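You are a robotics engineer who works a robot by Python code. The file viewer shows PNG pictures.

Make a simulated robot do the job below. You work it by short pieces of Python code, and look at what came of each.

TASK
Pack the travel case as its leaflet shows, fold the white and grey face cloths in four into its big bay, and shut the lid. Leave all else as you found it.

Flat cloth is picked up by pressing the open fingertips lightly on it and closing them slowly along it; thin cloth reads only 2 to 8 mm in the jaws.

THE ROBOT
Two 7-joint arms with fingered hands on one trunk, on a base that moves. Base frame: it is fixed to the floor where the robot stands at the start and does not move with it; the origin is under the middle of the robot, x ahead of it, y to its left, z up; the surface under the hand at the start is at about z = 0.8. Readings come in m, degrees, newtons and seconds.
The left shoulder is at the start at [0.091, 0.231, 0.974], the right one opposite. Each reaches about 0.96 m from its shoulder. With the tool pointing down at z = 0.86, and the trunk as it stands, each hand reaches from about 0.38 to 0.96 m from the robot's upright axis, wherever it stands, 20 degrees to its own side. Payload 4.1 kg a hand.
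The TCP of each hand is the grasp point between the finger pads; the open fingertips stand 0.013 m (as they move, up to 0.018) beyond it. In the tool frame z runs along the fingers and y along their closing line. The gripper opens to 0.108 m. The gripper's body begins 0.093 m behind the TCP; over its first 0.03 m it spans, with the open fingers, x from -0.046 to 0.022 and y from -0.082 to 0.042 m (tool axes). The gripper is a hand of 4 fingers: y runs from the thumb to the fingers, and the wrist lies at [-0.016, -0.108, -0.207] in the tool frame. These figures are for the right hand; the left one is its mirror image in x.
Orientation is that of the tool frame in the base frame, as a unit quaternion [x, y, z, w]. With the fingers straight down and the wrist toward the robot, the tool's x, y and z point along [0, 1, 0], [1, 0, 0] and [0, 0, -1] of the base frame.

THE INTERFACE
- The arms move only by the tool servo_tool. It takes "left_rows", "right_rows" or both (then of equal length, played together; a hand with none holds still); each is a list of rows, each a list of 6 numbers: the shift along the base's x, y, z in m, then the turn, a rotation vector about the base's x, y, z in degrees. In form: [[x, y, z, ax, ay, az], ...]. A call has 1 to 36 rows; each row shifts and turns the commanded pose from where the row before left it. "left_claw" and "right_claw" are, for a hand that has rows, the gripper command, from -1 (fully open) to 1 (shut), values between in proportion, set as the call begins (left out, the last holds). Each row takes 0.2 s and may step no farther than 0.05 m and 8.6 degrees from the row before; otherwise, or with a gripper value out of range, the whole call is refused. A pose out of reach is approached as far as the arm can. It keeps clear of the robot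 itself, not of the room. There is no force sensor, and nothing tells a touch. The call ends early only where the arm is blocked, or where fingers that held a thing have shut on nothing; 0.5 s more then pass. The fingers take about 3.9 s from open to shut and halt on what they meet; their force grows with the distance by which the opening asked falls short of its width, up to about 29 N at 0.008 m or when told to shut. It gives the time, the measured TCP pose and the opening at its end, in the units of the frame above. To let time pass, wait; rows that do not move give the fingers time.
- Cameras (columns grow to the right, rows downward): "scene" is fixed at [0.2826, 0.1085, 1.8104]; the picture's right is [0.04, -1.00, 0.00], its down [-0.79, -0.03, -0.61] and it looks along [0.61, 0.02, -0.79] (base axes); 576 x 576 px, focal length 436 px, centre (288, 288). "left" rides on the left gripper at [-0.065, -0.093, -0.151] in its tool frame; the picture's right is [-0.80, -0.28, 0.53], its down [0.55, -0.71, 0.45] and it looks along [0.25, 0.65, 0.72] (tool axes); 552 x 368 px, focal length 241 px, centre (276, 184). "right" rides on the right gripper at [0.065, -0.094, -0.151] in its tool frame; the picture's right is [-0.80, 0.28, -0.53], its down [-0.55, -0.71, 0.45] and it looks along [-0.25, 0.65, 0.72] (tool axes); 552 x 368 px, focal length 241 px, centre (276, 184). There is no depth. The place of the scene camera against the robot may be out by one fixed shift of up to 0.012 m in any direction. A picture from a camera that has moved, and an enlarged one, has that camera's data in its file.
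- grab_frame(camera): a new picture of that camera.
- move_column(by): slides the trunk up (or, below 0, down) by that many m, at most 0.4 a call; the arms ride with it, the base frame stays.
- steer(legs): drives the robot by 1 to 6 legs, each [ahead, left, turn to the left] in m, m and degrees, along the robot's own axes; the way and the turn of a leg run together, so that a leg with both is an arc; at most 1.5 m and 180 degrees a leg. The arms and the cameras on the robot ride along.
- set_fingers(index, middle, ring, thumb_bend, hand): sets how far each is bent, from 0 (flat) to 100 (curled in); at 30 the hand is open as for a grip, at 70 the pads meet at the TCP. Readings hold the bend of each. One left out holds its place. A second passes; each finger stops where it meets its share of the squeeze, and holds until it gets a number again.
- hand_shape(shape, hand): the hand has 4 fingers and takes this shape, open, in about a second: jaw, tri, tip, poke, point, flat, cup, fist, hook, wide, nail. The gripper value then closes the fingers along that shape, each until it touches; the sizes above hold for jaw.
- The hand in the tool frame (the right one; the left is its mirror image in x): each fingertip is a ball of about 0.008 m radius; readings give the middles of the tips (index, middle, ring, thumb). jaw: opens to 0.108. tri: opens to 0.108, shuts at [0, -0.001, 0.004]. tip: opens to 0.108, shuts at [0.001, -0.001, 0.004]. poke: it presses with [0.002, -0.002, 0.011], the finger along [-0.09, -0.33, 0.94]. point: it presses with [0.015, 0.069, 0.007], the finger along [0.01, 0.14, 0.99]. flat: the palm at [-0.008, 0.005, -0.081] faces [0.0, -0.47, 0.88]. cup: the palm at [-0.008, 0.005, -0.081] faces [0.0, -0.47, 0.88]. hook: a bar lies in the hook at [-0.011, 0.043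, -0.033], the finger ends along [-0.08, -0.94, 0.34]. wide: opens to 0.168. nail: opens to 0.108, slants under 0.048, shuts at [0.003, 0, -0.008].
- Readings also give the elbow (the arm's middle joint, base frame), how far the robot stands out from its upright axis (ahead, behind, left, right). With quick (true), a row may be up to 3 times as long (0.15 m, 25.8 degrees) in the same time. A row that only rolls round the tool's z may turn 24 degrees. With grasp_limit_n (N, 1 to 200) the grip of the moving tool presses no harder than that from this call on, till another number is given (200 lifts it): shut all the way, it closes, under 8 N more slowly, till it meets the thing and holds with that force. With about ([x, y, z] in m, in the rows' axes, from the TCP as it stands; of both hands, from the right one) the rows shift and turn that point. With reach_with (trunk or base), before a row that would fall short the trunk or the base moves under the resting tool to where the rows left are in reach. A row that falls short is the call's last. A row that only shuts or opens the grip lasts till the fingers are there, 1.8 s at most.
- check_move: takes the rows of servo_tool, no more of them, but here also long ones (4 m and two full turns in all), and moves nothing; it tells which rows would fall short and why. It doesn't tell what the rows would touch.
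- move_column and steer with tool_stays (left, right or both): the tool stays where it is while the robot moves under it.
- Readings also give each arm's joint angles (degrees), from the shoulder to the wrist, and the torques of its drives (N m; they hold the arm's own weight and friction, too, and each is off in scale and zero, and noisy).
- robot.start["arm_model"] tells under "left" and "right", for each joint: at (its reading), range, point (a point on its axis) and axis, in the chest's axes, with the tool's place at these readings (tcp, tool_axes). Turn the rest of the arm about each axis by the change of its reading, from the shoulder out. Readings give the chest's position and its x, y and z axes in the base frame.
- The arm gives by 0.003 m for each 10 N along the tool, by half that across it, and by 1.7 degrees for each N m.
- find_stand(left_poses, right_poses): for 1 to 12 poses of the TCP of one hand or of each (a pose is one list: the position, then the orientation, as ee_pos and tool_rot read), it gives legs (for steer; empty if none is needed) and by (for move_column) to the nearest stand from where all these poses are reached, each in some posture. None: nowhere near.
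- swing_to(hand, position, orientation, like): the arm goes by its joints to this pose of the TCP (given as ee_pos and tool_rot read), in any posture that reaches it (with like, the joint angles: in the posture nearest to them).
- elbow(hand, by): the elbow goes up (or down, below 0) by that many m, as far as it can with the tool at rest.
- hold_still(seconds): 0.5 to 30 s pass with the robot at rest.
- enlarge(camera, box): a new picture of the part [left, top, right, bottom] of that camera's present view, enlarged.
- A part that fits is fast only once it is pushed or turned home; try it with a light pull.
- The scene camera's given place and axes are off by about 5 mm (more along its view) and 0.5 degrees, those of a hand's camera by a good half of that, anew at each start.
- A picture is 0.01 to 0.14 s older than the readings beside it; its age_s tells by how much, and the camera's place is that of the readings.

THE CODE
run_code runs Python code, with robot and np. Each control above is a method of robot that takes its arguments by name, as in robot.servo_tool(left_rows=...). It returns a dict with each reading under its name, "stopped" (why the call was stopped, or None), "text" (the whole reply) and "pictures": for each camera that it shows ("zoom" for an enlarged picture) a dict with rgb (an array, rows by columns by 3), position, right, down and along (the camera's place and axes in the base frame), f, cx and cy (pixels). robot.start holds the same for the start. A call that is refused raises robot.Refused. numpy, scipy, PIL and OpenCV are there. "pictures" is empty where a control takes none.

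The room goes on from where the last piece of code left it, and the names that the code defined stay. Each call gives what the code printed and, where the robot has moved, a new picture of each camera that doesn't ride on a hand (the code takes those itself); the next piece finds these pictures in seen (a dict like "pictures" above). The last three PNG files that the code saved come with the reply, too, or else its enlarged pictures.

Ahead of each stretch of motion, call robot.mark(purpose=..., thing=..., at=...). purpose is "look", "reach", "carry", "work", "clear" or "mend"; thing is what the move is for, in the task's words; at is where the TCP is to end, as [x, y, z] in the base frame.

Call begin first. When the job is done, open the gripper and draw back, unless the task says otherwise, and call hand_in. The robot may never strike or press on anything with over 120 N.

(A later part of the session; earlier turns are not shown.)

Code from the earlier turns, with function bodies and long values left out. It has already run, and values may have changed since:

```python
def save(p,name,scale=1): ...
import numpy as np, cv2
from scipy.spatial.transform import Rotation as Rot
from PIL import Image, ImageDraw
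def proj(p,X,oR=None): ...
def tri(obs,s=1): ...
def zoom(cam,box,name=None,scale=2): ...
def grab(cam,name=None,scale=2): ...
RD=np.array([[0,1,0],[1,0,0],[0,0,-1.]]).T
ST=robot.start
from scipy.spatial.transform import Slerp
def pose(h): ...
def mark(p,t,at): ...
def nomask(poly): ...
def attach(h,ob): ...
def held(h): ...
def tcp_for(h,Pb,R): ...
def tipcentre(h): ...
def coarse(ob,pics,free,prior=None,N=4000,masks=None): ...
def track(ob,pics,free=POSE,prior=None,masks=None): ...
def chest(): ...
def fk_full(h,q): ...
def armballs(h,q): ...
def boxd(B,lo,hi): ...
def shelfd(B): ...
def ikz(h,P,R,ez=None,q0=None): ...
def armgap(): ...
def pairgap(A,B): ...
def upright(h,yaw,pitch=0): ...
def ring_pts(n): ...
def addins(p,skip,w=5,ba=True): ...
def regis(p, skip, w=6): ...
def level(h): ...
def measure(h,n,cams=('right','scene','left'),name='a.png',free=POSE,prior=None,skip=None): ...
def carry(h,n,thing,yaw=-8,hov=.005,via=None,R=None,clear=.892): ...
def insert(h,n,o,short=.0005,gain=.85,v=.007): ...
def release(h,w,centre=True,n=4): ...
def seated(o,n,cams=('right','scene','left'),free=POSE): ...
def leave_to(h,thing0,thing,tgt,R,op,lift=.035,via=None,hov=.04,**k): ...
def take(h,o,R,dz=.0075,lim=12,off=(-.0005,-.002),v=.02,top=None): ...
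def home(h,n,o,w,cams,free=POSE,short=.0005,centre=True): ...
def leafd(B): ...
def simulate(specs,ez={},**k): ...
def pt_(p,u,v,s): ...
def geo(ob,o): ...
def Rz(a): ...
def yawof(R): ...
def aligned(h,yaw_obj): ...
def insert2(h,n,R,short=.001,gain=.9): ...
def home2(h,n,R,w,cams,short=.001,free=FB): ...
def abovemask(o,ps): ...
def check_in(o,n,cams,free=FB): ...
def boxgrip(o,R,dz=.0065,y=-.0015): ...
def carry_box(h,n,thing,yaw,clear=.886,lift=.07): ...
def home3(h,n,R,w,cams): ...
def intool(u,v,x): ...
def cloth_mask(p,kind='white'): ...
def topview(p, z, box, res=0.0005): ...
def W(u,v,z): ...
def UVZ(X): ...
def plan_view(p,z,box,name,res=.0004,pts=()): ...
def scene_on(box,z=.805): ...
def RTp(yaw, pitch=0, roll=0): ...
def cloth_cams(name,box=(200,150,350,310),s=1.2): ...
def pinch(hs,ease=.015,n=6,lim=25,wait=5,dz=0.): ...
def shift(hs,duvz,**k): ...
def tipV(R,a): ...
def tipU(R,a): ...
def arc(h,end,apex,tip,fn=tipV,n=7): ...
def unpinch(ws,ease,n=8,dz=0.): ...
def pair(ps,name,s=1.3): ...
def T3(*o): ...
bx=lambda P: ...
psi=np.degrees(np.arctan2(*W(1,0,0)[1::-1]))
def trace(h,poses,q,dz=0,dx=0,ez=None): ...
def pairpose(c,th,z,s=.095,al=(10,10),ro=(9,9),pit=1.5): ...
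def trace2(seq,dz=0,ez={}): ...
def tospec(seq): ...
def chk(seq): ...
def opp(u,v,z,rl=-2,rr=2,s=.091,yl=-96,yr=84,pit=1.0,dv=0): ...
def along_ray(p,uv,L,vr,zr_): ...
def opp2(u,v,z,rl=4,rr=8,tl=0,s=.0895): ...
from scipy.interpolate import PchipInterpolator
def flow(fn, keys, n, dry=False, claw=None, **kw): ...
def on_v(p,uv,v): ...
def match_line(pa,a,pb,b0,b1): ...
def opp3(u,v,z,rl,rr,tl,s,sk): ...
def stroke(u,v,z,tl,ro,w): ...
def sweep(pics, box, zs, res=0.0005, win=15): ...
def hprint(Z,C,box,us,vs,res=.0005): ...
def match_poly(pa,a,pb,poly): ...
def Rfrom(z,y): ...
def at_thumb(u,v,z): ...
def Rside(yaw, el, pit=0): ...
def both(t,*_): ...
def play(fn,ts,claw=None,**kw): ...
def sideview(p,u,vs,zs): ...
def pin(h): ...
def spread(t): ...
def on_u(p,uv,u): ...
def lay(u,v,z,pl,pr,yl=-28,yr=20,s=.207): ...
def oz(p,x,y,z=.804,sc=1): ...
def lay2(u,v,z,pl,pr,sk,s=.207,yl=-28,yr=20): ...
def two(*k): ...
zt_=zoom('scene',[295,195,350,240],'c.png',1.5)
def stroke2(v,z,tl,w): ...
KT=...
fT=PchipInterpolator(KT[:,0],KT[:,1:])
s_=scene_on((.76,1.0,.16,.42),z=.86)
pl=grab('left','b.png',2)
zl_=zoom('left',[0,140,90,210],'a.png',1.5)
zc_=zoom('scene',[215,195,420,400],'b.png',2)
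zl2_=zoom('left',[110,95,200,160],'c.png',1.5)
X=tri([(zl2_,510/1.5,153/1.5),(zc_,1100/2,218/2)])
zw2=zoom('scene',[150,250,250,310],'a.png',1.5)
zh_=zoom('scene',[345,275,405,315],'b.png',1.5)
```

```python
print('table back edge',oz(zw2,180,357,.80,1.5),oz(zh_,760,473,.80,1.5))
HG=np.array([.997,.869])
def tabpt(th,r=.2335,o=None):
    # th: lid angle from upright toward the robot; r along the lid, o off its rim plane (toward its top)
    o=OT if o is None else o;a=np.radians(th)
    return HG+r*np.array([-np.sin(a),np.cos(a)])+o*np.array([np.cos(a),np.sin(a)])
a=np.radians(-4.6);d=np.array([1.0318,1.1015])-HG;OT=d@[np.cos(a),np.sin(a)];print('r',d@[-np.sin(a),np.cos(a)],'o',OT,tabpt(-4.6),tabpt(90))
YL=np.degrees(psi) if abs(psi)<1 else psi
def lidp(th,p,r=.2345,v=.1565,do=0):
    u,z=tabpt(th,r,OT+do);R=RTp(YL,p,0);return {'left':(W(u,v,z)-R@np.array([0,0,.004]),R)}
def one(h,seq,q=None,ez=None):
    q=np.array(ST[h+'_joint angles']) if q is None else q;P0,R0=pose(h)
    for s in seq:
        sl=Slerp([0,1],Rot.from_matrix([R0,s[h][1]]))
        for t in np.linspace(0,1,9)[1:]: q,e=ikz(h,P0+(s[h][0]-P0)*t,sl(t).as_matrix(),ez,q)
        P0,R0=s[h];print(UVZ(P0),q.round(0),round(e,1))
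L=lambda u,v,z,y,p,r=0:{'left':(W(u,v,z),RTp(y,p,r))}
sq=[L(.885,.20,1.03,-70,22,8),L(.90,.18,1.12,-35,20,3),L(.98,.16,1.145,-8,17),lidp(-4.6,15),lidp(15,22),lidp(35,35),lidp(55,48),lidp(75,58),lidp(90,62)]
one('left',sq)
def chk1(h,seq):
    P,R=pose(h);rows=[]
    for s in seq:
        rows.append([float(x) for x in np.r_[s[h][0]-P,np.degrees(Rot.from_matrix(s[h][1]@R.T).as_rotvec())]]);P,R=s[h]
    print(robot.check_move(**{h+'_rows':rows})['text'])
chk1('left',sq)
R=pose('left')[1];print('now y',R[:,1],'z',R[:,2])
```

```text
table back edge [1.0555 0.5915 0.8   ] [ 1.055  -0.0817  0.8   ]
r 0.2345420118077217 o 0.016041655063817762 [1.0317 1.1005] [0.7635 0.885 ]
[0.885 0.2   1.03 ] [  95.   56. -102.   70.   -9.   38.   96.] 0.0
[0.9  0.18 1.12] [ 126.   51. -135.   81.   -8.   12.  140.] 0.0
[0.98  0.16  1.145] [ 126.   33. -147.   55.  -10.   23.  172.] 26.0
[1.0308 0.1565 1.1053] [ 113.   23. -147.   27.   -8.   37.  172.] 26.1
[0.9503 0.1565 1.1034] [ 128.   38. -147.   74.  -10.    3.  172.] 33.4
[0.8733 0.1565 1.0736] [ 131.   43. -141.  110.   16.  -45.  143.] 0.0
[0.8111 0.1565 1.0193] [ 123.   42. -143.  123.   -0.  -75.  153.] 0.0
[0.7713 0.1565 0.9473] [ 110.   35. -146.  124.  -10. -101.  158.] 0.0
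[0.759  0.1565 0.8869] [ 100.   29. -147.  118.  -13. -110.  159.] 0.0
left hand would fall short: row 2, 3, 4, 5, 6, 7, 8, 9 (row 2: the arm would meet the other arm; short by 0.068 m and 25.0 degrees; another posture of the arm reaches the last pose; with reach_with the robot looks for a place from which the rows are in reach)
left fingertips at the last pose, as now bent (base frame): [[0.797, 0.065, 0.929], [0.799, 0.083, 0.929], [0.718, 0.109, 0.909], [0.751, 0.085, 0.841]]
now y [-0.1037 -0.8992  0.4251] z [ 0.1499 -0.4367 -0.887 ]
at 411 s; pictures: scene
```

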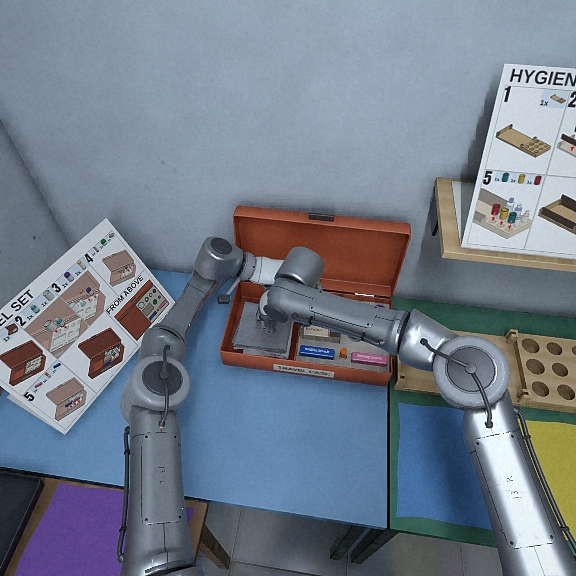

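```python
zb_=zoom('scene',[420,165,470,250],'a.png',1.3)
print('bracket tip',match_line(zl2_,(316/1.5,180/1.5),grab('scene'),(432,215),(436,240)))
def lidp(th,p,ro=0,r=.2345,v=.1565,do=0,yw=0):
    u,z=tabpt(th,r,OT+do)
    R=Rz(YL)@Rot.from_euler('y',-p,degrees=True).as_matrix()@Rot.from_euler('z',yw,degrees=True).as_matrix()@Rot.from_euler('x',ro,degrees=True).as_matrix()@RD
    return {'left':(W(u,v,z)-R@np.array([0,0,.004]),R)}
def chkboth(sl_,sr_,pr=True):
    a={}
    for h,seq in(('left',sl_),('right',sr_)):
        P,R=pose(h);rows=[]
        for s in seq:
            rows.append([float(x) for x in np.r_[s[h][0]-P,np.degrees(Rot.from_matrix(s[h][1]@R.T).as_rotvec())]]);P,R=s[h]
        a[h+'_rows']=rows
    n=max(len(x) for x in a.values())
    for k in a: a[k]+=[[0]*6]*(n-len(a[k]))
    t=robot.check_move(**a)['text'].split('\n');return [x for x in t if 'fingertips' not in x]
Rr_=lambda u,v,z,y,p,r=0:{'right':(W(u,v,z),RTp(y,p,r))}
sr=[Rr_(.72,.10,.99,72,-5,-8),Rr_(.64,-.04,1.02,55,8,0)]
for ro,yw in [(0,0),(-20,0),(-30,0),(-30,-15),(-15,-20),(0,-25),(-40,0)]:
    pre=lidp(-4.6,15,ro,r=.27,do=-.02,yw=yw)
    sq=[L(.89,.21,1.0,-80,22,8),L(.90,.20,1.10,-50,20,0),pre]+[lidp(t,p,ro,yw=yw) for t,p in[(-4.6,15),(15,22),(35,35),(55,48),(75,58),(90,62)]]
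    print(ro,yw,chkboth(sq,sr))
    if (ro,yw) in[(-30,0),(-15,-20)]: one('left',sq)
```

```text
bracket tip (array([ 1.0619, -0.0906,  1.1227]), [7.6, 7.6])
0 0 ['left hand would fall short: row 3, 4, 5, 6, 7, 8 (row 3: joint 3, 7 at its end (1 is at the shoulder); short by 0.028 m and 10.0 degrees; another posture of the arm reaches the last pose; with reach_with the robot looks for a place from which the rows are in reach)']
-20 0 ['every row is in reach']
-30 0 ['every row is in reach']
[0.89 0.21 1.  ] [  90.   51. -100.   58.   -6.   52.   86.] 0.0
[0.9 0.2 1.1] [ 110.   56. -115.   71.  -10.   29.  124.] 0.0
[1.0138 0.1585 1.1418] [ 113.   36. -133.   46.    8.   27.  165.] 0.0
[1.0309 0.1585 1.1048] [ 108.   33. -132.   41.   10.   27.  162.] 0.0
[0.9505 0.1585 1.1029] [ 113.   50. -123.   77.   -1.    2.  160.] 0.0
[0.8736 0.1585 1.0731] [ 104.   62. -114.  100.  -19.  -23.  159.] 0.0
[0.8115 0.1585 1.019 ] [  92.   64. -111.  112.  -38.  -45.  160.] 0.0
[0.7717 0.1585 0.947 ] [  80.   61. -112.  111.  -55.  -61.  161.] 0.0
[0.7594 0.1585 0.8867] [  73.   56. -113.  105.  -63.  -68.  162.] 0.0
-30 -15 ['left hand would fall short: row 4 (row 4: joint 3 at its end (1 is at the shoulder); short by 0.041 m and 0.0 degrees; another posture of the arm reaches the last pose; with reach_with the robot looks for a place from which the rows are in reach)']
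-15 -20 ['left hand would fall short: row 4 (row 4: joint 3 at its end (1 is at the shoulder); short by 0.018 m and 0.0 degrees; another posture of the arm reaches the last pose; with reach_with the robot looks for a place from which the rows are in reach)']
[0.89 0.21 1.  ] [  90.   51. -100.   58.   -6.   52.   86.] 0.0
[0.9 0.2 1.1] [ 110.   56. -115.   71.  -10.   29.  124.] 0.0
[1.0141 0.1575 1.1423] [ 108.   26. -138.   18.    6.   51.  150.] 0.0
[1.0311 0.1575 1.1053] [ 104.   22. -147.   14.   18.   50.  147.] 2.4
[0.9507 0.1575 1.1034] [ 119.   45. -133.   70.    3.   13.  141.] 0.0
[0.8737 0.1575 1.0737] [ 116.   58. -125.   99.  -11.  -16.  139.] 0.0
[0.8115 0.1575 1.0195] [ 106.   62. -122.  114.  -29.  -41.  138.] 0.0
[0.7716 0.1575 0.9475] [  93.   59. -124.  117.  -44.  -61.  137.] 0.0
[0.7593 0.1575 0.8872] [  85.   54. -125.  112.  -52.  -70.  138.] 0.0
0 -25 ['every row is in reach']
-40 0 ['every row is in reach']
at 411 s; pictures: scene, a.png
```

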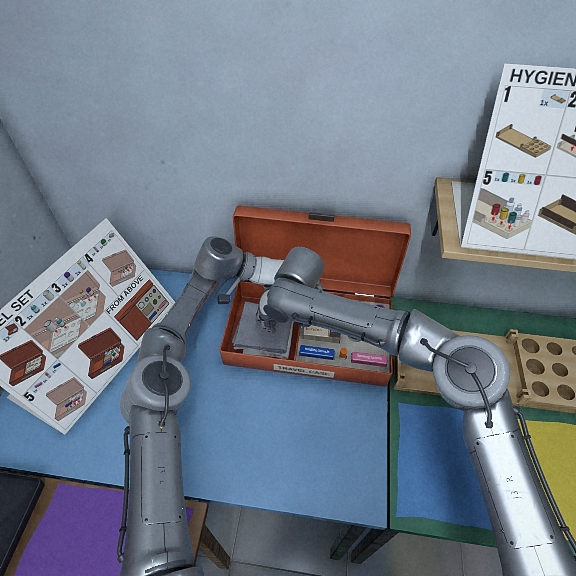

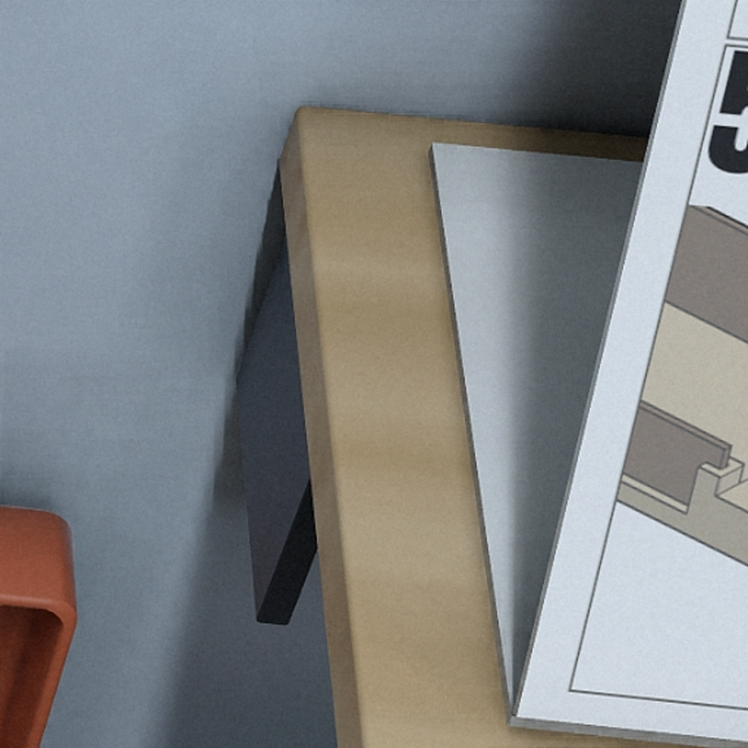

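```python
X=tri([(zl2_,316/1.5,180/1.5),(zb_,237/1.3,385/1.3)]);print('bracket at wall',UVZ(X[0]),X[1])
X=tri([(pl,185/2,160/2),(zb_,300/1.3,108/1.3)]);print('shelf back corner',UVZ(X[0]),X[1])
print(oz(zb_,300,108,1.216,1.3))
for nm in('pip','dip','mcp','ip'): print(nm,globals()[nm])
zp_=zoom('left',[200,110,330,230],'a.png',1.5)
```

```text
bracket at wall [ 1.0672 -0.0871  1.1273] [0.3, 0.3]
shelf back corner [ 1.067  -0.0799  1.2145] [1.0, 1.0]
[ 1.0662 -0.0789  1.216 ]
pip (569, 349)
dip (528, 401)
mcp (565, 509)
ip (520, 505)
at 411 s; pictures: a.png
```

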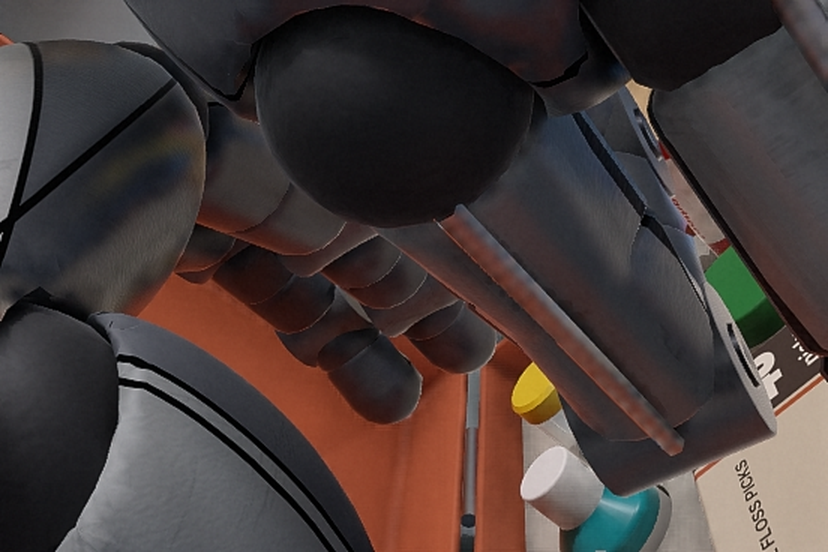

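```python
cp=np.array([.065,-.094,-.151]);cr_=np.array([-.80,.28,-.53]);cd=np.array([-.55,-.71,.45]);ca_=np.array([-.25,.65,.72])
def tp(px,x):
    d=ca_+cr_*(px[0]/2-276)/241+cd*(px[1]/2-184)/241;return (cp+d*(x-cp[0])/d[0]).round(4)
for x in(.017,.02):
    print(x,'closed PIP',tp((569,368),x),'DIP',tp((527,415),x),'| .048 PIP',tp((585,312),x),'DIP',tp((548,357),x),'| .075',tp((592,298),x),tp((555,342),x))
# the same joints by stereo: right index seen from the scene camera and from its own camera
zs4=zoom('scene',[250,300,290,340],'a.png',1.5);zr4=zoom('right',[250,125,330,215],'b.png',1.5)
```

```text
0.017 closed PIP [ 0.017   0.0198 -0.03  ] DIP [ 0.017   0.0097 -0.0061] | .048 PIP [ 0.017   0.0558 -0.0252] DIP [ 0.017   0.0441 -0.0025] | .075 [ 0.017   0.0636 -0.0271] [ 0.017   0.053  -0.0035]
0.02 closed PIP [ 0.02    0.0127 -0.0376] DIP [ 0.02    0.0032 -0.0151] | .048 PIP [ 0.02    0.0464 -0.033 ] DIP [ 0.02    0.0354 -0.0118] | .075 [ 0.02    0.0537 -0.0348] [ 0.02    0.0438 -0.0127]
at 411 s; pictures: a.png, b.png
```

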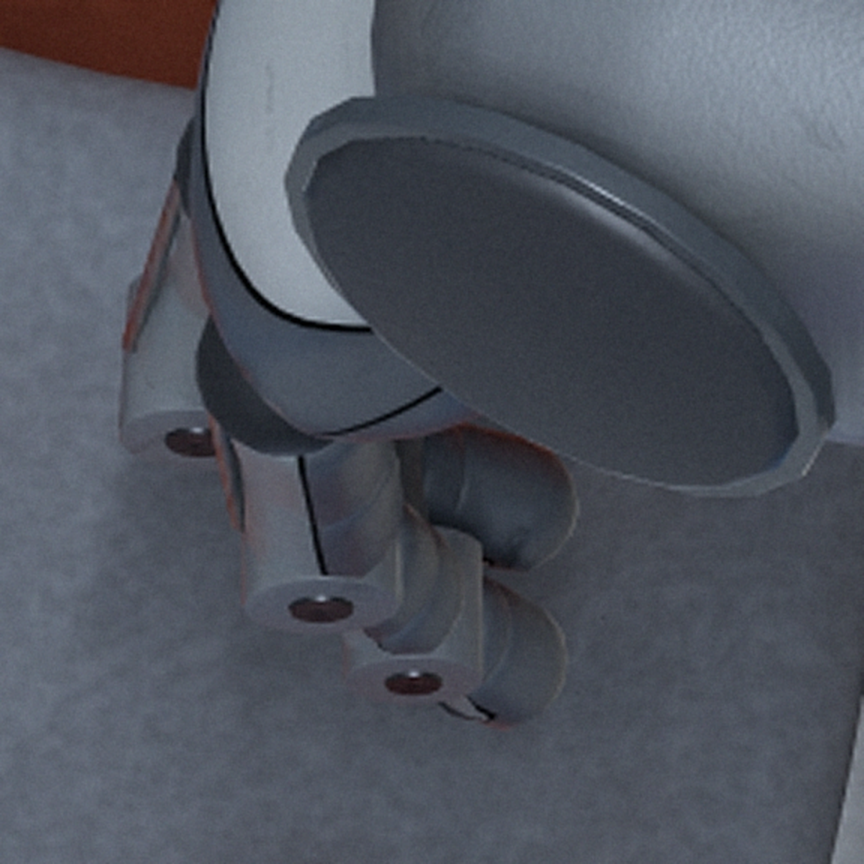

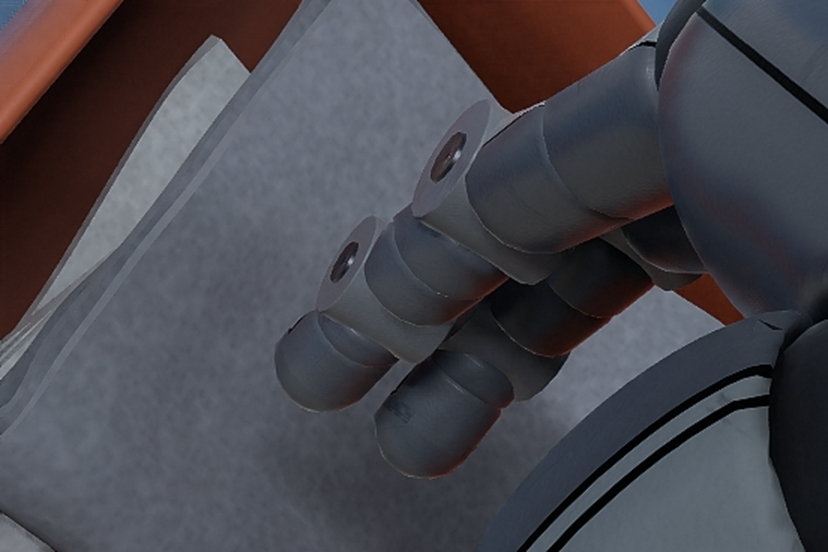

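```python
def RE(y,p,ro): return Rot.from_euler('ZYX',[y,-p,ro],degrees=True).as_matrix()@RD
def eul(R): a=Rot.from_matrix(R@RD.T).as_euler('ZYX',degrees=True);return [a[0],-a[1],a[2]]
def two2(*k): return {'left':(W(*k[0:3]),RE(*k[3:6])),'right':(W(*k[6:9]),RE(*k[9:12]))}
VT=.1565
def lidF(th,r,o,p,ro,w):
    # fingertips' middle at (r,o) of the lid turned th
    u,z=tabpt(th,r,o);R=RE(YL,p,ro);return {'left':(W(u,VT,z)-R@np.array([0,w/2+.008,.004]),R)}
pre=lidF(-4.6,.268,.024,26,-20,.036);up_=UVZ(pre['left'][0]);print(up_)
K5=[(*UVZ(pose('left')[0]),*eul(pose('left')[1]),*UVZ(pose('right')[0]),*eul(pose('right')[1])),
    (.912,.197,.975,-92,25,8, .77,.16,.975,81,-16,-11),
    (.90,.195,1.05,-66,25,0, .68,.06,1.01,70,-3,-6),
    (.925,.18,1.122,-32,25,-11, .62,-.04,1.03,58,5,-2),
    (.975,.167,1.136,-12,26,-18, .603,-.072,1.03,53,7,0),
    (*up_,YL,26,-20, .60,-.08,1.03,52,7,0)]
print(np.round(K5[0],3))
sq=[two2(*k) for k in K5[1:]];_=trace2(sq)
arcs=[lidF(-4.6,.238,.031,26,-20,.036),lidF(8,.238,.0275,12,-18,.036),lidF(12,.2375,.0275,13,-17,.007),lidF(35,.237,.0275,34,-12,.007),lidF(55,.236,.0275,49,-8,.007),lidF(75,.235,.0275,58,-3,.007),lidF(90,.2345,.0275,62,0,.007)]
print(chkboth(sq+arcs,sq));one('left',sq+arcs)
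flow(two2,K5,24,dry=True)
```

```text
[1.0174 0.1579 1.1262]
[  0.915   0.193   0.939 -96.58   25.159  11.475   0.831   0.198   0.939  84.141 -23.298 -12.945]
0 L [  86.   38. -100.   34.   -0.   71.   77.] 0.0 R [111.  31. -94.  89. 107. -53.  -8.] 0.0 gap 0.072 leaf 0.172 shelf 0.157
1 L [  95.   53. -101.   64.   -4.   41.  102.] 0.0 R [113.  57. -97. 124.  93. -38.  21.] 0.0 gap 0.189 leaf 0.229 shelf 0.138
2 L [ 112.   54. -119.   74.   -3.   16.  135.] 0.0 R [112.  80. -98. 144.  80. -36.  38.] 0.0 gap 0.263 leaf 0.301 shelf 0.195
3 L [ 119.   46. -131.   71.    5.    4.  151.] 0.0 R [ 149.   74. -147.  144.   77.  -10.   44.] 9.5 gap 0.284 leaf 0.334 shelf 0.197
4 L [ 117.   38. -135.   61.   10.    4.  154.] 0.0 R [ 151.   75. -147.  144.   90.  -11.   33.] 10.9 gap 0.301 leaf 0.337 shelf 0.198
['right hand would fall short: row 4, 5, 6, 7, 8, 9, 10, 11, 12 (row 4: joint 4 at its end (1 is at the shoulder); short by 0.032 m and 5.0 degrees; another posture of the arm reaches the last pose; with reach_with the robot looks for a place from which the rows are in reach)']
[0.912 0.197 0.975] [  86.   38. -100.   34.   -0.   71.   77.] 0.0
[0.9   0.195 1.05 ] [  95.   53. -101.   64.   -5.   41.  102.] 0.0
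[0.925 0.18  1.122] [ 112.   54. -119.   74.   -3.   16.  135.] 0.0
[0.975 0.167 1.136] [ 119.   46. -131.   71.    5.    4.  151.] 0.0
[1.0174 0.1579 1.1262] [ 117.   38. -135.   61.   10.    4.  155.] 0.0
[1.022  0.1579 1.0957] [ 113.   38. -132.   61.    8.    2.  153.] 0.0
[0.9649 0.1577 1.1068] [ 125.   36. -147.   64.    4.   18.  171.] 0.0
[0.9625 0.1577 1.1082] [ 126.   37. -147.   66.    3.   16.  172.] 0.6
[0.8719 0.1573 1.0757] [ 132.   46. -147.  105.   -4.  -33.  166.] 0.0
[0.8089 0.1571 1.0208] [ 123.   44. -147.  121.  -11.  -71.  163.] 0.0
[0.7676 0.1567 0.9487] [ 110.   36. -147.  124.  -13.  -99.  160.] 0.0
[0.7536 0.1565 0.8882] [ 100.   29. -147.  119.  -14. -111.  159.] 0.0
right hand would fall short: row 17, 18, 19, 21 (row 17: joint 3, 4 at its end (1 is at the shoulder); short by 0.005 m and 1.0 degrees; another posture of the arm reaches the last pose; with reach_with the robot looks for a place from which the rows are in reach)
left fingertips at the last pose, as now bent (base frame): [[1.072, 0.037, 1.147], [1.076, 0.054, 1.142], [1.006, 0.1, 1.166], [0.986, 0.06, 1.1]]
right fingertips at the last pose, as now bent (base frame): [[0.613, -0.097, 1.032], [0.627, -0.108, 1.033], [0.6, -0.171, 1.089], [0.563, -0.184, 1.021]]
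at 411 s; pictures: scene
```

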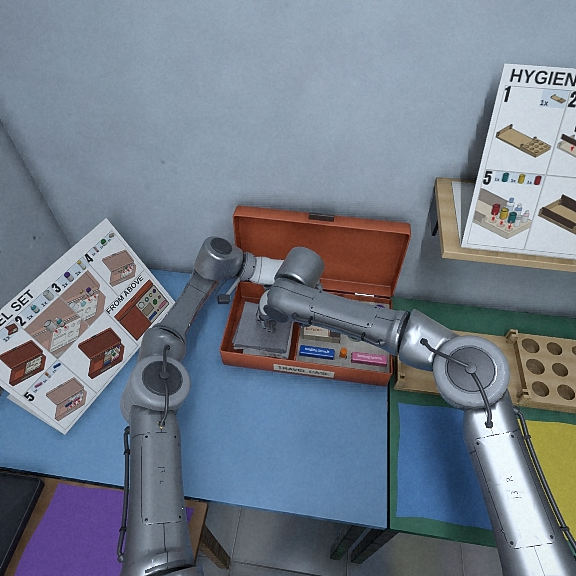

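```python
def lidF(th,r,o,p,ro,w,yw=-8):
    u,z=tabpt(th,r,o);R=Rz(YL)@Rot.from_euler('y',-p,degrees=True).as_matrix()@Rot.from_euler('z',yw,degrees=True).as_matrix()@Rot.from_euler('x',ro,degrees=True).as_matrix()@RD
    return {'left':(W(u,VT,z)-R@np.array([0,w/2+.008,.004]),R)}
pre=lidF(-4.6,.268,.024,26,-18,.036);up_=UVZ(pre['left'][0]);ep_=eul(pre['left'][1]);print(up_,ep_)
K5=[K5[0],
    (.912,.197,.975,-92,25,8, .78,.16,.97,83,-16,-11),
    (.90,.195,1.05,-68,25,1, .715,.07,.995,79,-5,-6),
    (.925,.18,1.122,-38,25,-9, .675,-.01,1.0,75,2,-2),
    (.975,.17,1.136,-20,26,-18, .663,-.042,1.0,73,4,0),
    (*up_,*ep_, .66,-.05,1.0,72,4,0)]
sq=[two2(*k) for k in K5[1:]];_=trace2(sq)
arcs=[lidF(-4.6,.238,.031,26,-18,.036),lidF(8,.238,.0275,12,-18,.036),lidF(12,.2375,.0275,13,-17,.007),lidF(35,.237,.0275,34,-14,.007),lidF(55,.236,.0275,49,-11,.007),lidF(75,.235,.0275,58,-8,.007),lidF(90,.235,.0275,61,-7,.007)]
print(chkboth(sq+arcs,sq))
q=np.array(ST['left_joint angles']);P0,R0=pose('left')
for s in sq+arcs:
    sl=Slerp([0,1],Rot.from_matrix([R0,s['left'][1]]))
    for t in np.linspace(0,1,9)[1:]: q,e=ikz('left',P0+(s['left'][0]-P0)*t,sl(t).as_matrix(),None,q)
    P0,R0=s['left'];B=armballs('left',q);i=(B[:,2]-B[:,3]).argmin();print(q.round(0),round(e,1),'lowest',UVZ(B[i,:3]),B[i,3])
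print(np.c_[[UVZ(b[:3]) for b in B],B[:,3]])
flow(two2,K5,24,dry=True)
```

```text
[1.0178 0.1613 1.1264] [np.float64(-14.803603167436615), np.float64(25.72835405581956), np.float64(-14.116761886575507)]
0 L [  86.   38. -100.   34.   -0.   71.   77.] 0.0 R [109.  30. -93.  87. 107. -53. -13.] 0.0 gap 0.063 leaf 0.172 shelf 0.149
1 L [  95.   53. -101.   63.   -4.   43.  100.] 0.0 R [109.  52. -93. 113. 105. -42.  -1.] 0.0 gap 0.156 leaf 0.227 shelf 0.092
2 L [ 109.   54. -115.   71.   -4.   22.  130.] 0.0 R [106.  69. -93. 127. 106. -36.  -0.] 0.0 gap 0.231 leaf 0.292 shelf 0.118
3 L [ 112.   48. -121.   65.    2.   14.  143.] 0.0 R [104.  75. -92. 130. 110. -35.  -3.] 0.0 gap 0.262 leaf 0.308 shelf 0.128
4 L [ 114.   38. -132.   56.    5.   12.  150.] 0.0 R [105.  76. -93. 131. 109. -35.  -2.] 0.0 gap 0.262 leaf 0.326 shelf 0.133
['every row is in reach']
[  86.   38. -100.   34.   -0.   71.   77.] 0.0 lowest [0.9054 0.2673 1.0198] 0.025
[  95.   53. -101.   63.   -5.   43.  100.] 0.0 lowest [0.873  0.2604 1.0945] 0.025
[ 109.   54. -115.   71.   -4.   22.  131.] 0.0 lowest [0.2749 0.3182 1.1747] 0.052
[ 112.   48. -121.   65.    2.   14.  144.] 0.0 lowest [0.2807 0.3063 1.179 ] 0.052
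[ 114.   38. -131.   56.    5.   12.  150.] 0.0 lowest [0.288  0.2887 1.1815] 0.052
[ 111.   38. -129.   56.    4.   10.  148.] 0.0 lowest [0.9578 0.1966 1.1358] 0.025
[ 122.   38. -142.   60.    6.   24.  160.] 0.0 lowest [0.9124 0.1966 1.1612] 0.025
[ 123.   38. -143.   63.    5.   22.  160.] 0.0 lowest [0.9086 0.1934 1.162 ] 0.025
[ 126.   52. -140.  102.  -12.  -26.  160.] 0.0 lowest [0.8011 0.1898 1.1075] 0.025
[ 120.   51. -143.  119.  -21.  -62.  157.] 0.0 lowest [0.6172 0.305  1.0185] 0.013
[ 107.   43. -145.  122.  -27.  -89.  153.] 0.0 lowest [0.5624 0.2942 0.9102] 0.013
[  98.   38. -146.  117.  -30.  -99.  152.] 0.0 lowest [0.5443 0.2915 0.8384] 0.013
[[0.5657 0.3605 1.0766 0.038 ]
 [0.5619 0.3475 1.0475 0.038 ]
 [0.5581 0.3345 1.0184 0.038 ]
 [0.5544 0.3215 0.9894 0.038 ]
 [0.5506 0.3085 0.9603 0.038 ]
 [0.5468 0.2955 0.9312 0.038 ]
 [0.5431 0.2825 0.9022 0.038 ]
 [0.5393 0.2695 0.8731 0.038 ]
 [0.5706 0.3825 1.0419 0.013 ]
 [0.5677 0.3724 1.0193 0.013 ]
 [0.5647 0.3622 0.9967 0.013 ]
 [0.5618 0.3521 0.9741 0.013 ]
 [0.5589 0.342  0.9515 0.013 ]
 [0.556  0.3319 0.9289 0.013 ]
 [0.553  0.3218 0.9063 0.013 ]
 [0.5501 0.3117 0.8837 0.013 ]
 [0.5472 0.3016 0.861  0.013 ]
 [0.5443 0.2915 0.8384 0.013 ]
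 [0.5479 0.3947 1.1799 0.05  ]
 [0.5538 0.3833 1.1454 0.05  ]
 [0.5597 0.3719 1.111  0.05  ]
 [0.5657 0.3605 1.0766 0.05  ]
 [0.2977 0.2988 1.1476 0.052 ]
 [0.3602 0.3228 1.1557 0.052 ]
 [0.4228 0.3467 1.1637 0.052 ]
 [0.4853 0.3707 1.1718 0.052 ]
 [0.5479 0.3947 1.1799 0.052 ]
 [0.5281 0.2234 0.8943 0.045 ]
 [0.522  0.1986 0.9058 0.045 ]
 [0.5426 0.2828 0.867  0.036 ]
 [0.5796 0.2047 0.9053 0.04  ]
 [0.5668 0.126  0.878  0.018 ]
 [0.5804 0.1583 0.8918 0.015 ]
 [0.6284 0.191  0.9166 0.04  ]
 [0.6734 0.1818 0.9364 0.04  ]
 [0.6726 0.1812 0.8848 0.025 ]
 [0.721  0.166  0.9421 0.025 ]]
every row is in reach
left fingertips at the last pose, as now bent (base frame): [[1.071, 0.034, 1.146], [1.077, 0.05, 1.143], [1.011, 0.102, 1.17], [0.988, 0.071, 1.101]]
right fingertips at the last pose, as now bent (base frame): [[0.659, -0.068, 0.999], [0.676, -0.074, 1.0], [0.673, -0.138, 1.06], [0.642, -0.167, 0.994]]
at 411 s; pictures: scene
```

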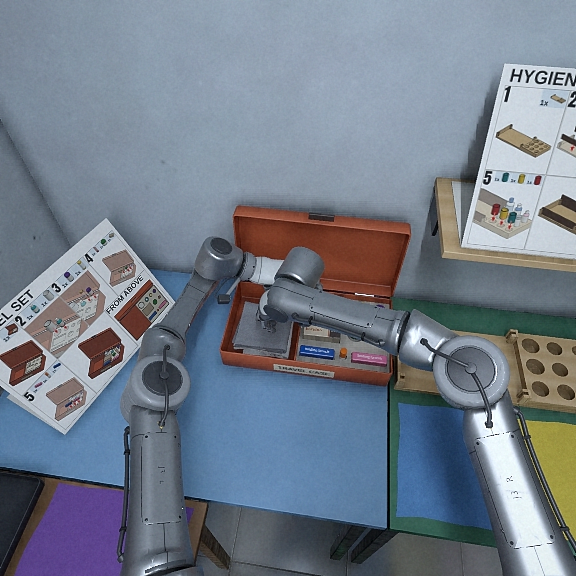

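```python
mark('reach','lid',lidF(-4.6,.238,.031,26,-18,.036)['left'][0])
flow(two2,K5,22,claw={'left':.036,'right':.108})
s_=zoom('scene',[215,195,420,400],'a.png',2)
pl=grab('left','b.png',2)
sb_=scene_on((.77,1.0,-.06,.37),z=.85);plan_view(sb_,.85,(.75,1.01,-.07,.39),'c.png')
```

```text
stopped None
left t 416.1 [1.0279 0.0531 1.1264] rv [-16.9 -23.7 -17.6] w 0.036 tri bend [56.0, 56.0, 95.0, 57.0] q [114.8, 39.0, -130.8, 56.5, 1.8, 11.8, 152.4] el [0.556, 0.304, 1.292]
    uvz [1.017  0.1588 1.1264] [[-0.0088, 0.0259, 0.0043], [0.0086, 0.026, 0.0045], [0.0265, -0.0077, -0.0603], [0.0019, -0.0255, 0.0025]]
right t 416.1 [ 0.6515 -0.1185  0.9998] rv [ 2.7 -3.6 71.9] w 0.1054 tri bend [30.0, 30.0, 95.0, 31.0] q [105.4, 76.5, -93.4, 131.3, 108.4, -34.6, -1.1] el [0.43, -0.515, 1.273]
    uvz [ 0.6602 -0.0507  0.9998] [[0.0088, 0.06, 0.0034], [-0.0094, 0.0608, 0.0043], [-0.0276, -0.0081, -0.0599], [-0.0081, -0.0603, 0.0014]]
at 416 s; pictures: scene, a.png, b.png, c.png
```

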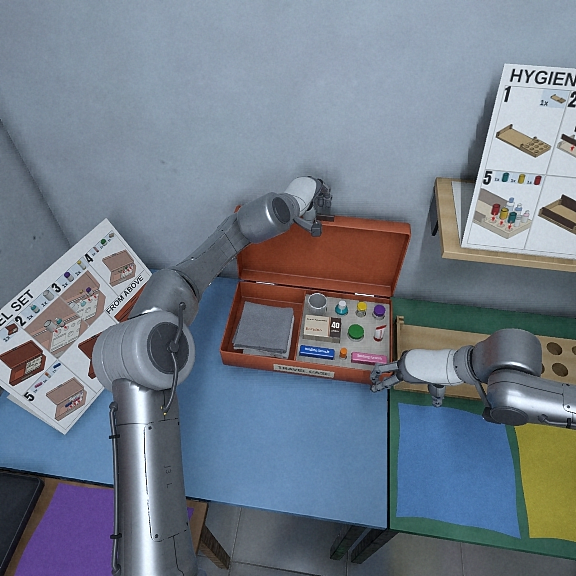

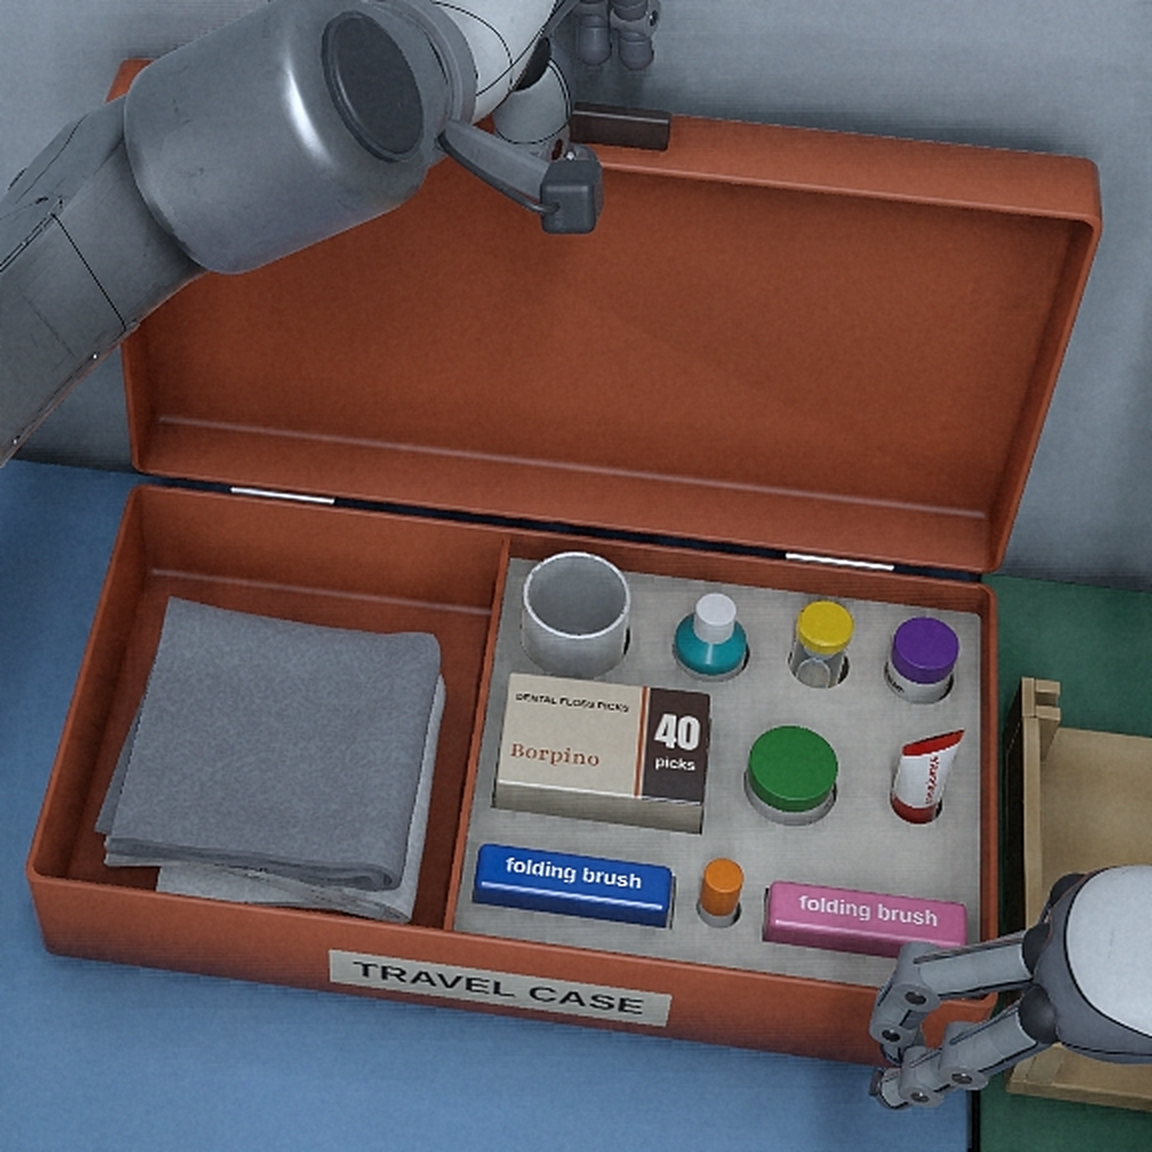

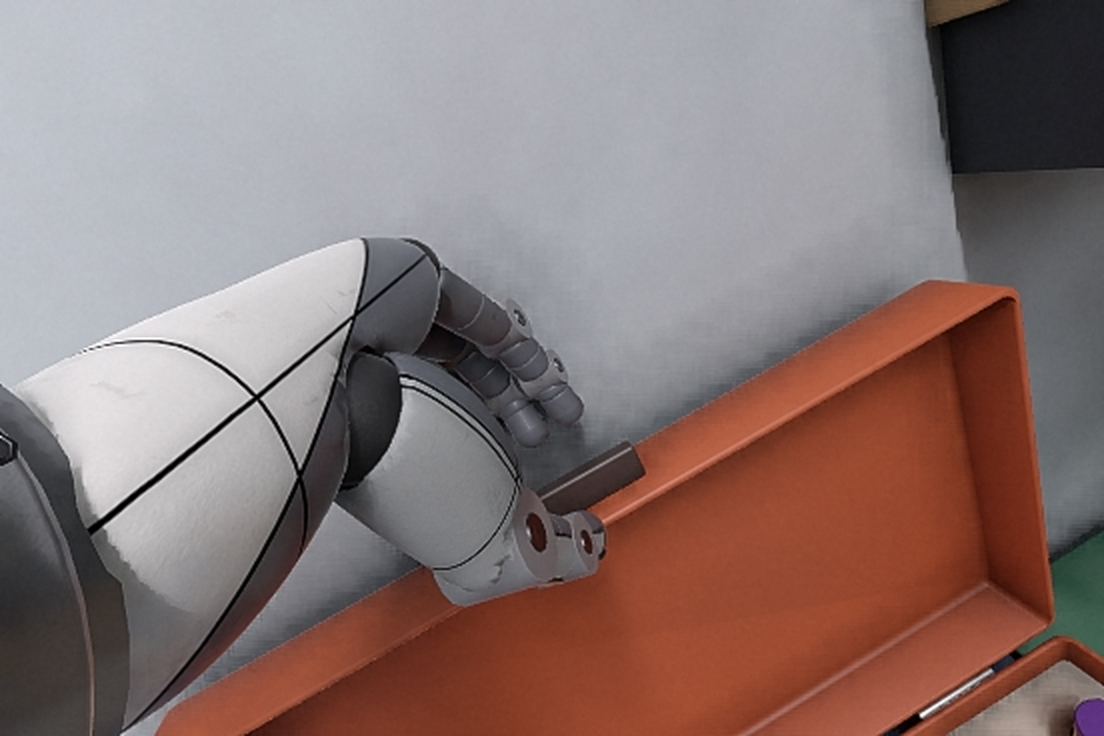

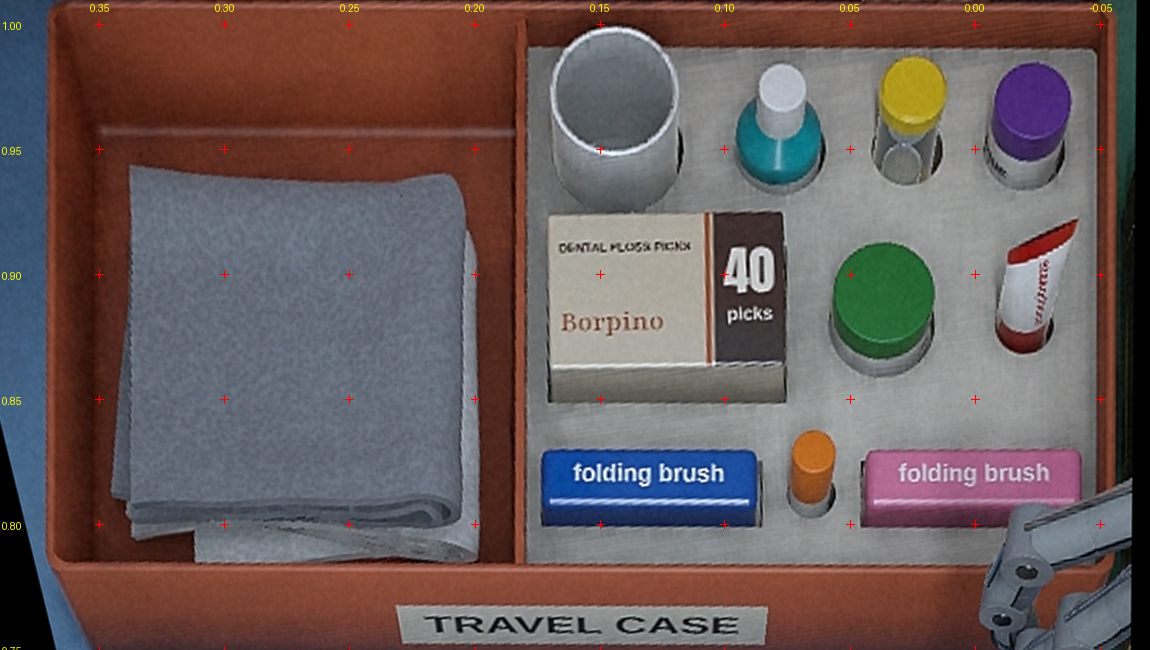

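```python
zl_=zoom('left',[245,185,345,275],'a.png',1.5)
P,R=pose('left');print([UVZ(P+R@np.array(t)) for t in ST['left_fingertips']])
im=Image.open('a.png');d=ImageDraw.Draw(im)
for pt_ in [(1.0285,.127,1.109),(1.0355,.127,1.1085),(1.027,.127,1.092),(1.0155,.127,1.093),(1.055,.10,1.09),(1.0285,.157,1.109)]:
    x,y=np.array(proj(zl_,W(*pt_))).ravel()[:2]*1.5;d.ellipse([x-3,y-3,x+3,y+3],outline='lime')
for t in ST['left_fingertips']:
    x,y=np.array(proj(zl_,P+R@np.array(t))).ravel()[:2]*1.5;d.ellipse([x-3,y-3,x+3,y+3],outline='yellow')
im.save('a.png')
```

```text
[array([1.0394, 0.1456, 1.1358]), array([1.044 , 0.1619, 1.1319]), array([0.994 , 0.2031, 1.17  ]), array([0.9957, 0.1634, 1.1127])]
at 416 s; pictures: a.png
```

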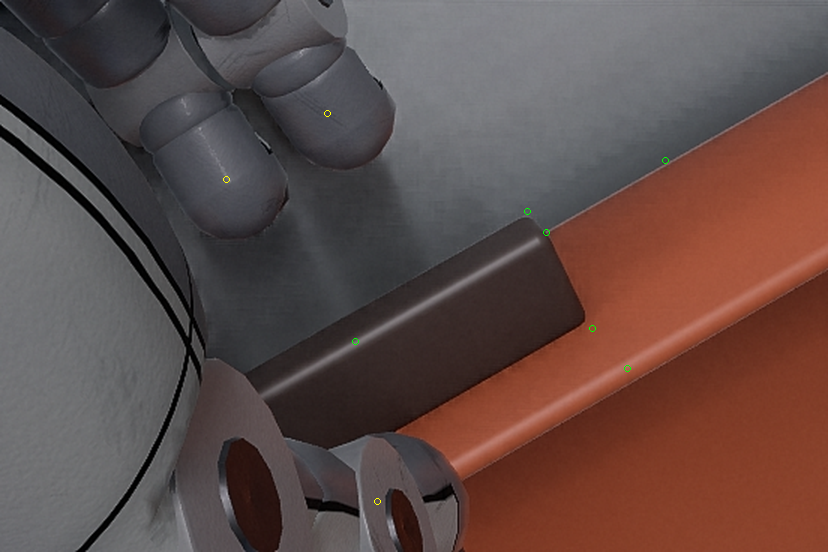

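```python
KL=np.array([[0,-4.6,.268,.024,26,-18],[2,-4.6,.254,.0295,26,-18],[4,-4.6,.2395,.030,26,-18],[5,-4.2,.2385,.029,25.5,-18],[8,2,.2385,.0275,19,-18],[11,8,.2385,.0275,12,-18]])
fL=PchipInterpolator(KL[:,0],KL[:,1:])
mark('work','lid',lidF(90,.235,.0275,59,-7,.007)['left'][0])
play(lambda t:lidF(*fL(t),.036),list(range(1,12)))
s_=zoom('scene',[215,170,420,375],'a.png',1.6)
pl=grab('left','b.png',2);zl_=zoom('left',[235,165,345,285],'c.png',1.5)
```

```text
stopped None
left t 418.8 [0.9761 0.061  1.1098] rv [-17.8  -9.6 -15.4] w 0.035 tri bend [57.0, 59.0, 95.0, 57.0] q [121.8, 38.7, -141.8, 61.2, 4.8, 23.6, 161.1] el [0.537, 0.294, 1.33]
    uvz [0.9646 0.1613 1.1098] [[-0.009, 0.0253, 0.0045], [0.0109, 0.0224, 0.0042], [0.0265, -0.0077, -0.0603], [0.0019, -0.0255, 0.0025]]
at 419 s; pictures: scene, a.png, b.png, c.png
```

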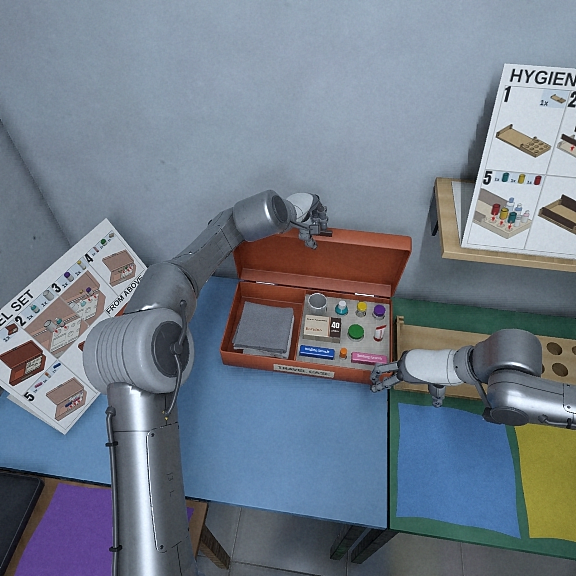

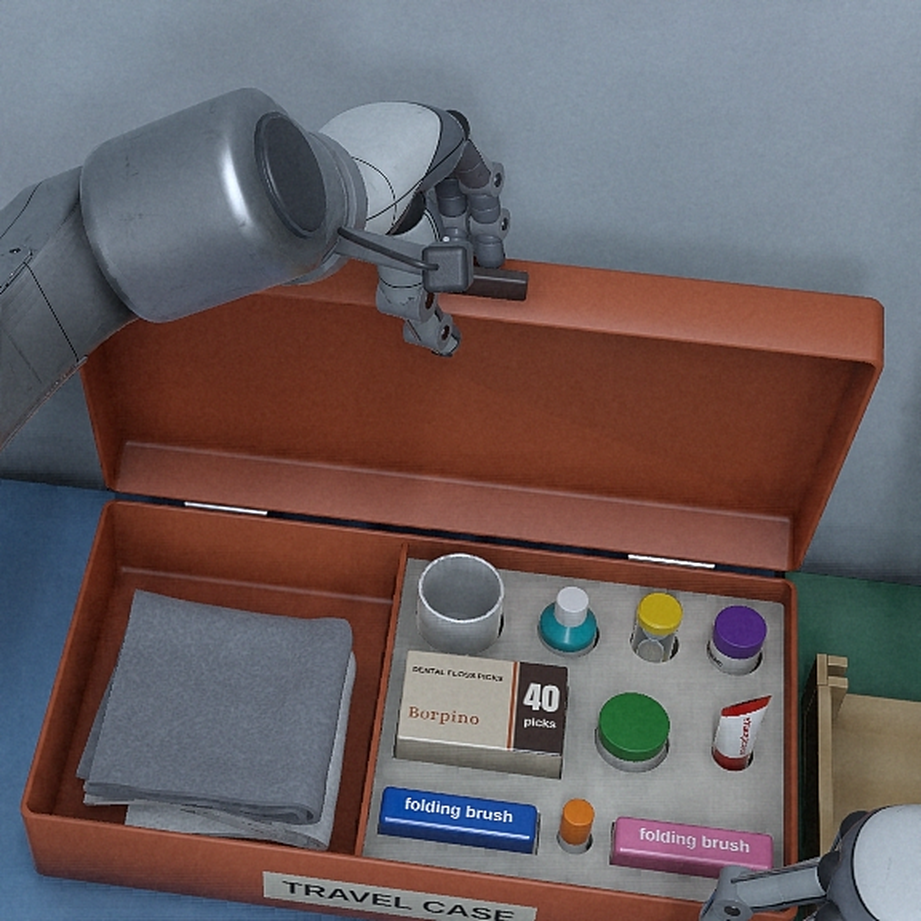

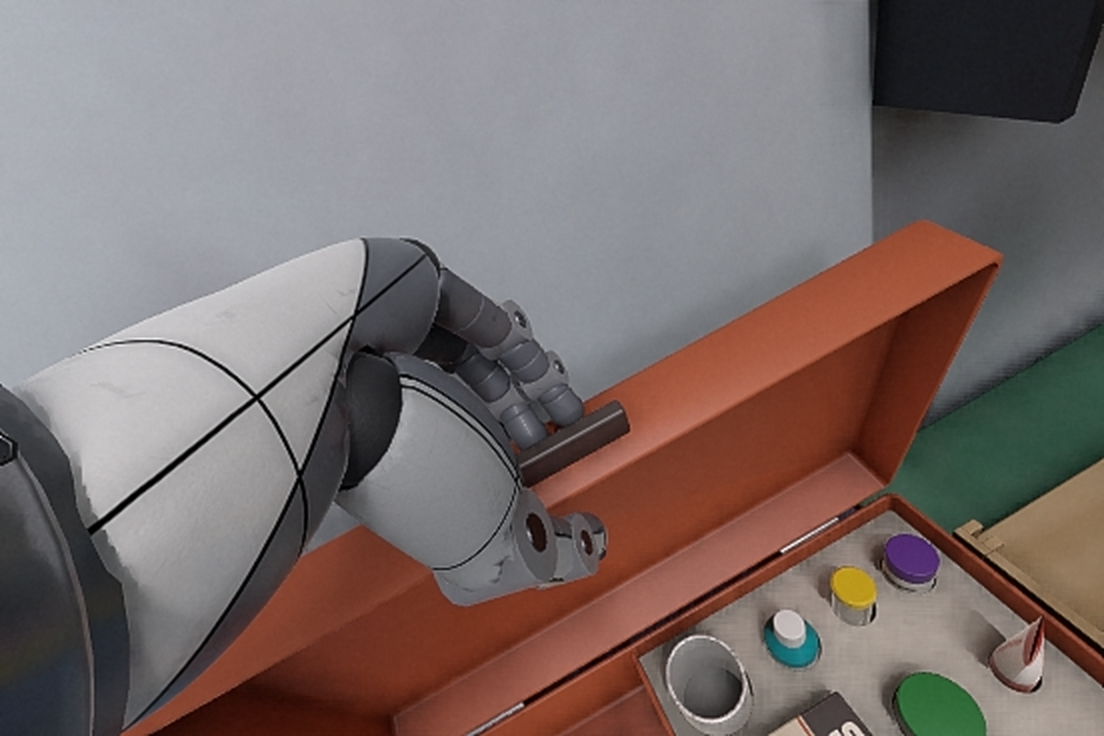

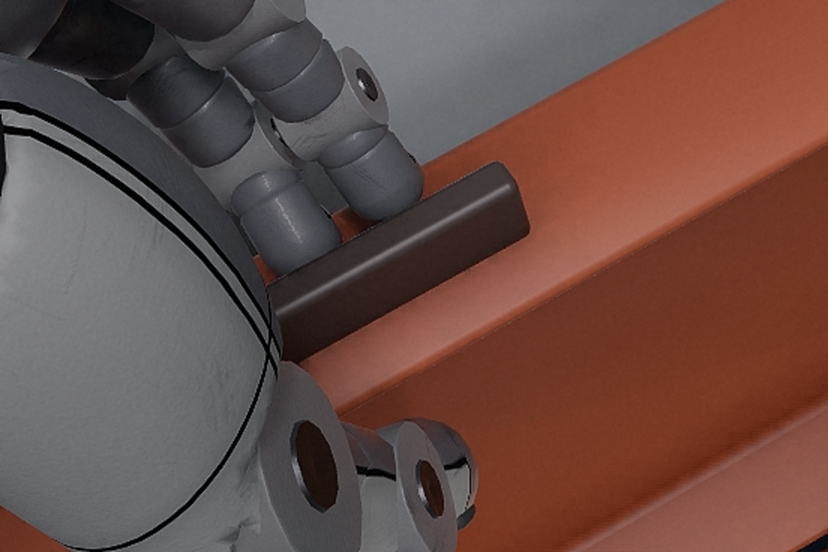

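```python
zt2=zoom('scene',[295,210,345,260],'a.png',1.5)
P,R=pose('left')
def lidc(X,th):
    a=np.radians(th);d=UVZ(X)[[0,2]]-HG;return np.round([d@[-np.sin(a),np.cos(a)],d@[np.cos(a),np.sin(a)]],4)
print([lidc(P+R@np.array(t),8) for t in ST['left_fingertips']])
im=Image.open('a.png');d=ImageDraw.Draw(im);im2=Image.fromarray(zl_['rgb']).resize((828,552));d2=ImageDraw.Draw(im2)
for r_,o_ in [(.2425,.0125),(.2425,.0195),(.2265,.0125),(.2255,0)]:
    u,z=tabpt(8.3,r_,o_)
    for p_,dd in((zt2,d),(zl_,d2)):
        x,y=np.array(proj(p_,W(u,.127,z))).ravel()[:2]*1.5;dd.ellipse([x-3,y-3,x+3,y+3],outline='lime')
im.save('a.png');im2.save('b.png')
```

```text
[array([0.2431, 0.0252]), array([0.2372, 0.0253]), array([ 0.2918, -0.0036]), array([ 0.2383, -0.0234])]
at 419 s; pictures: a.png, b.png
```

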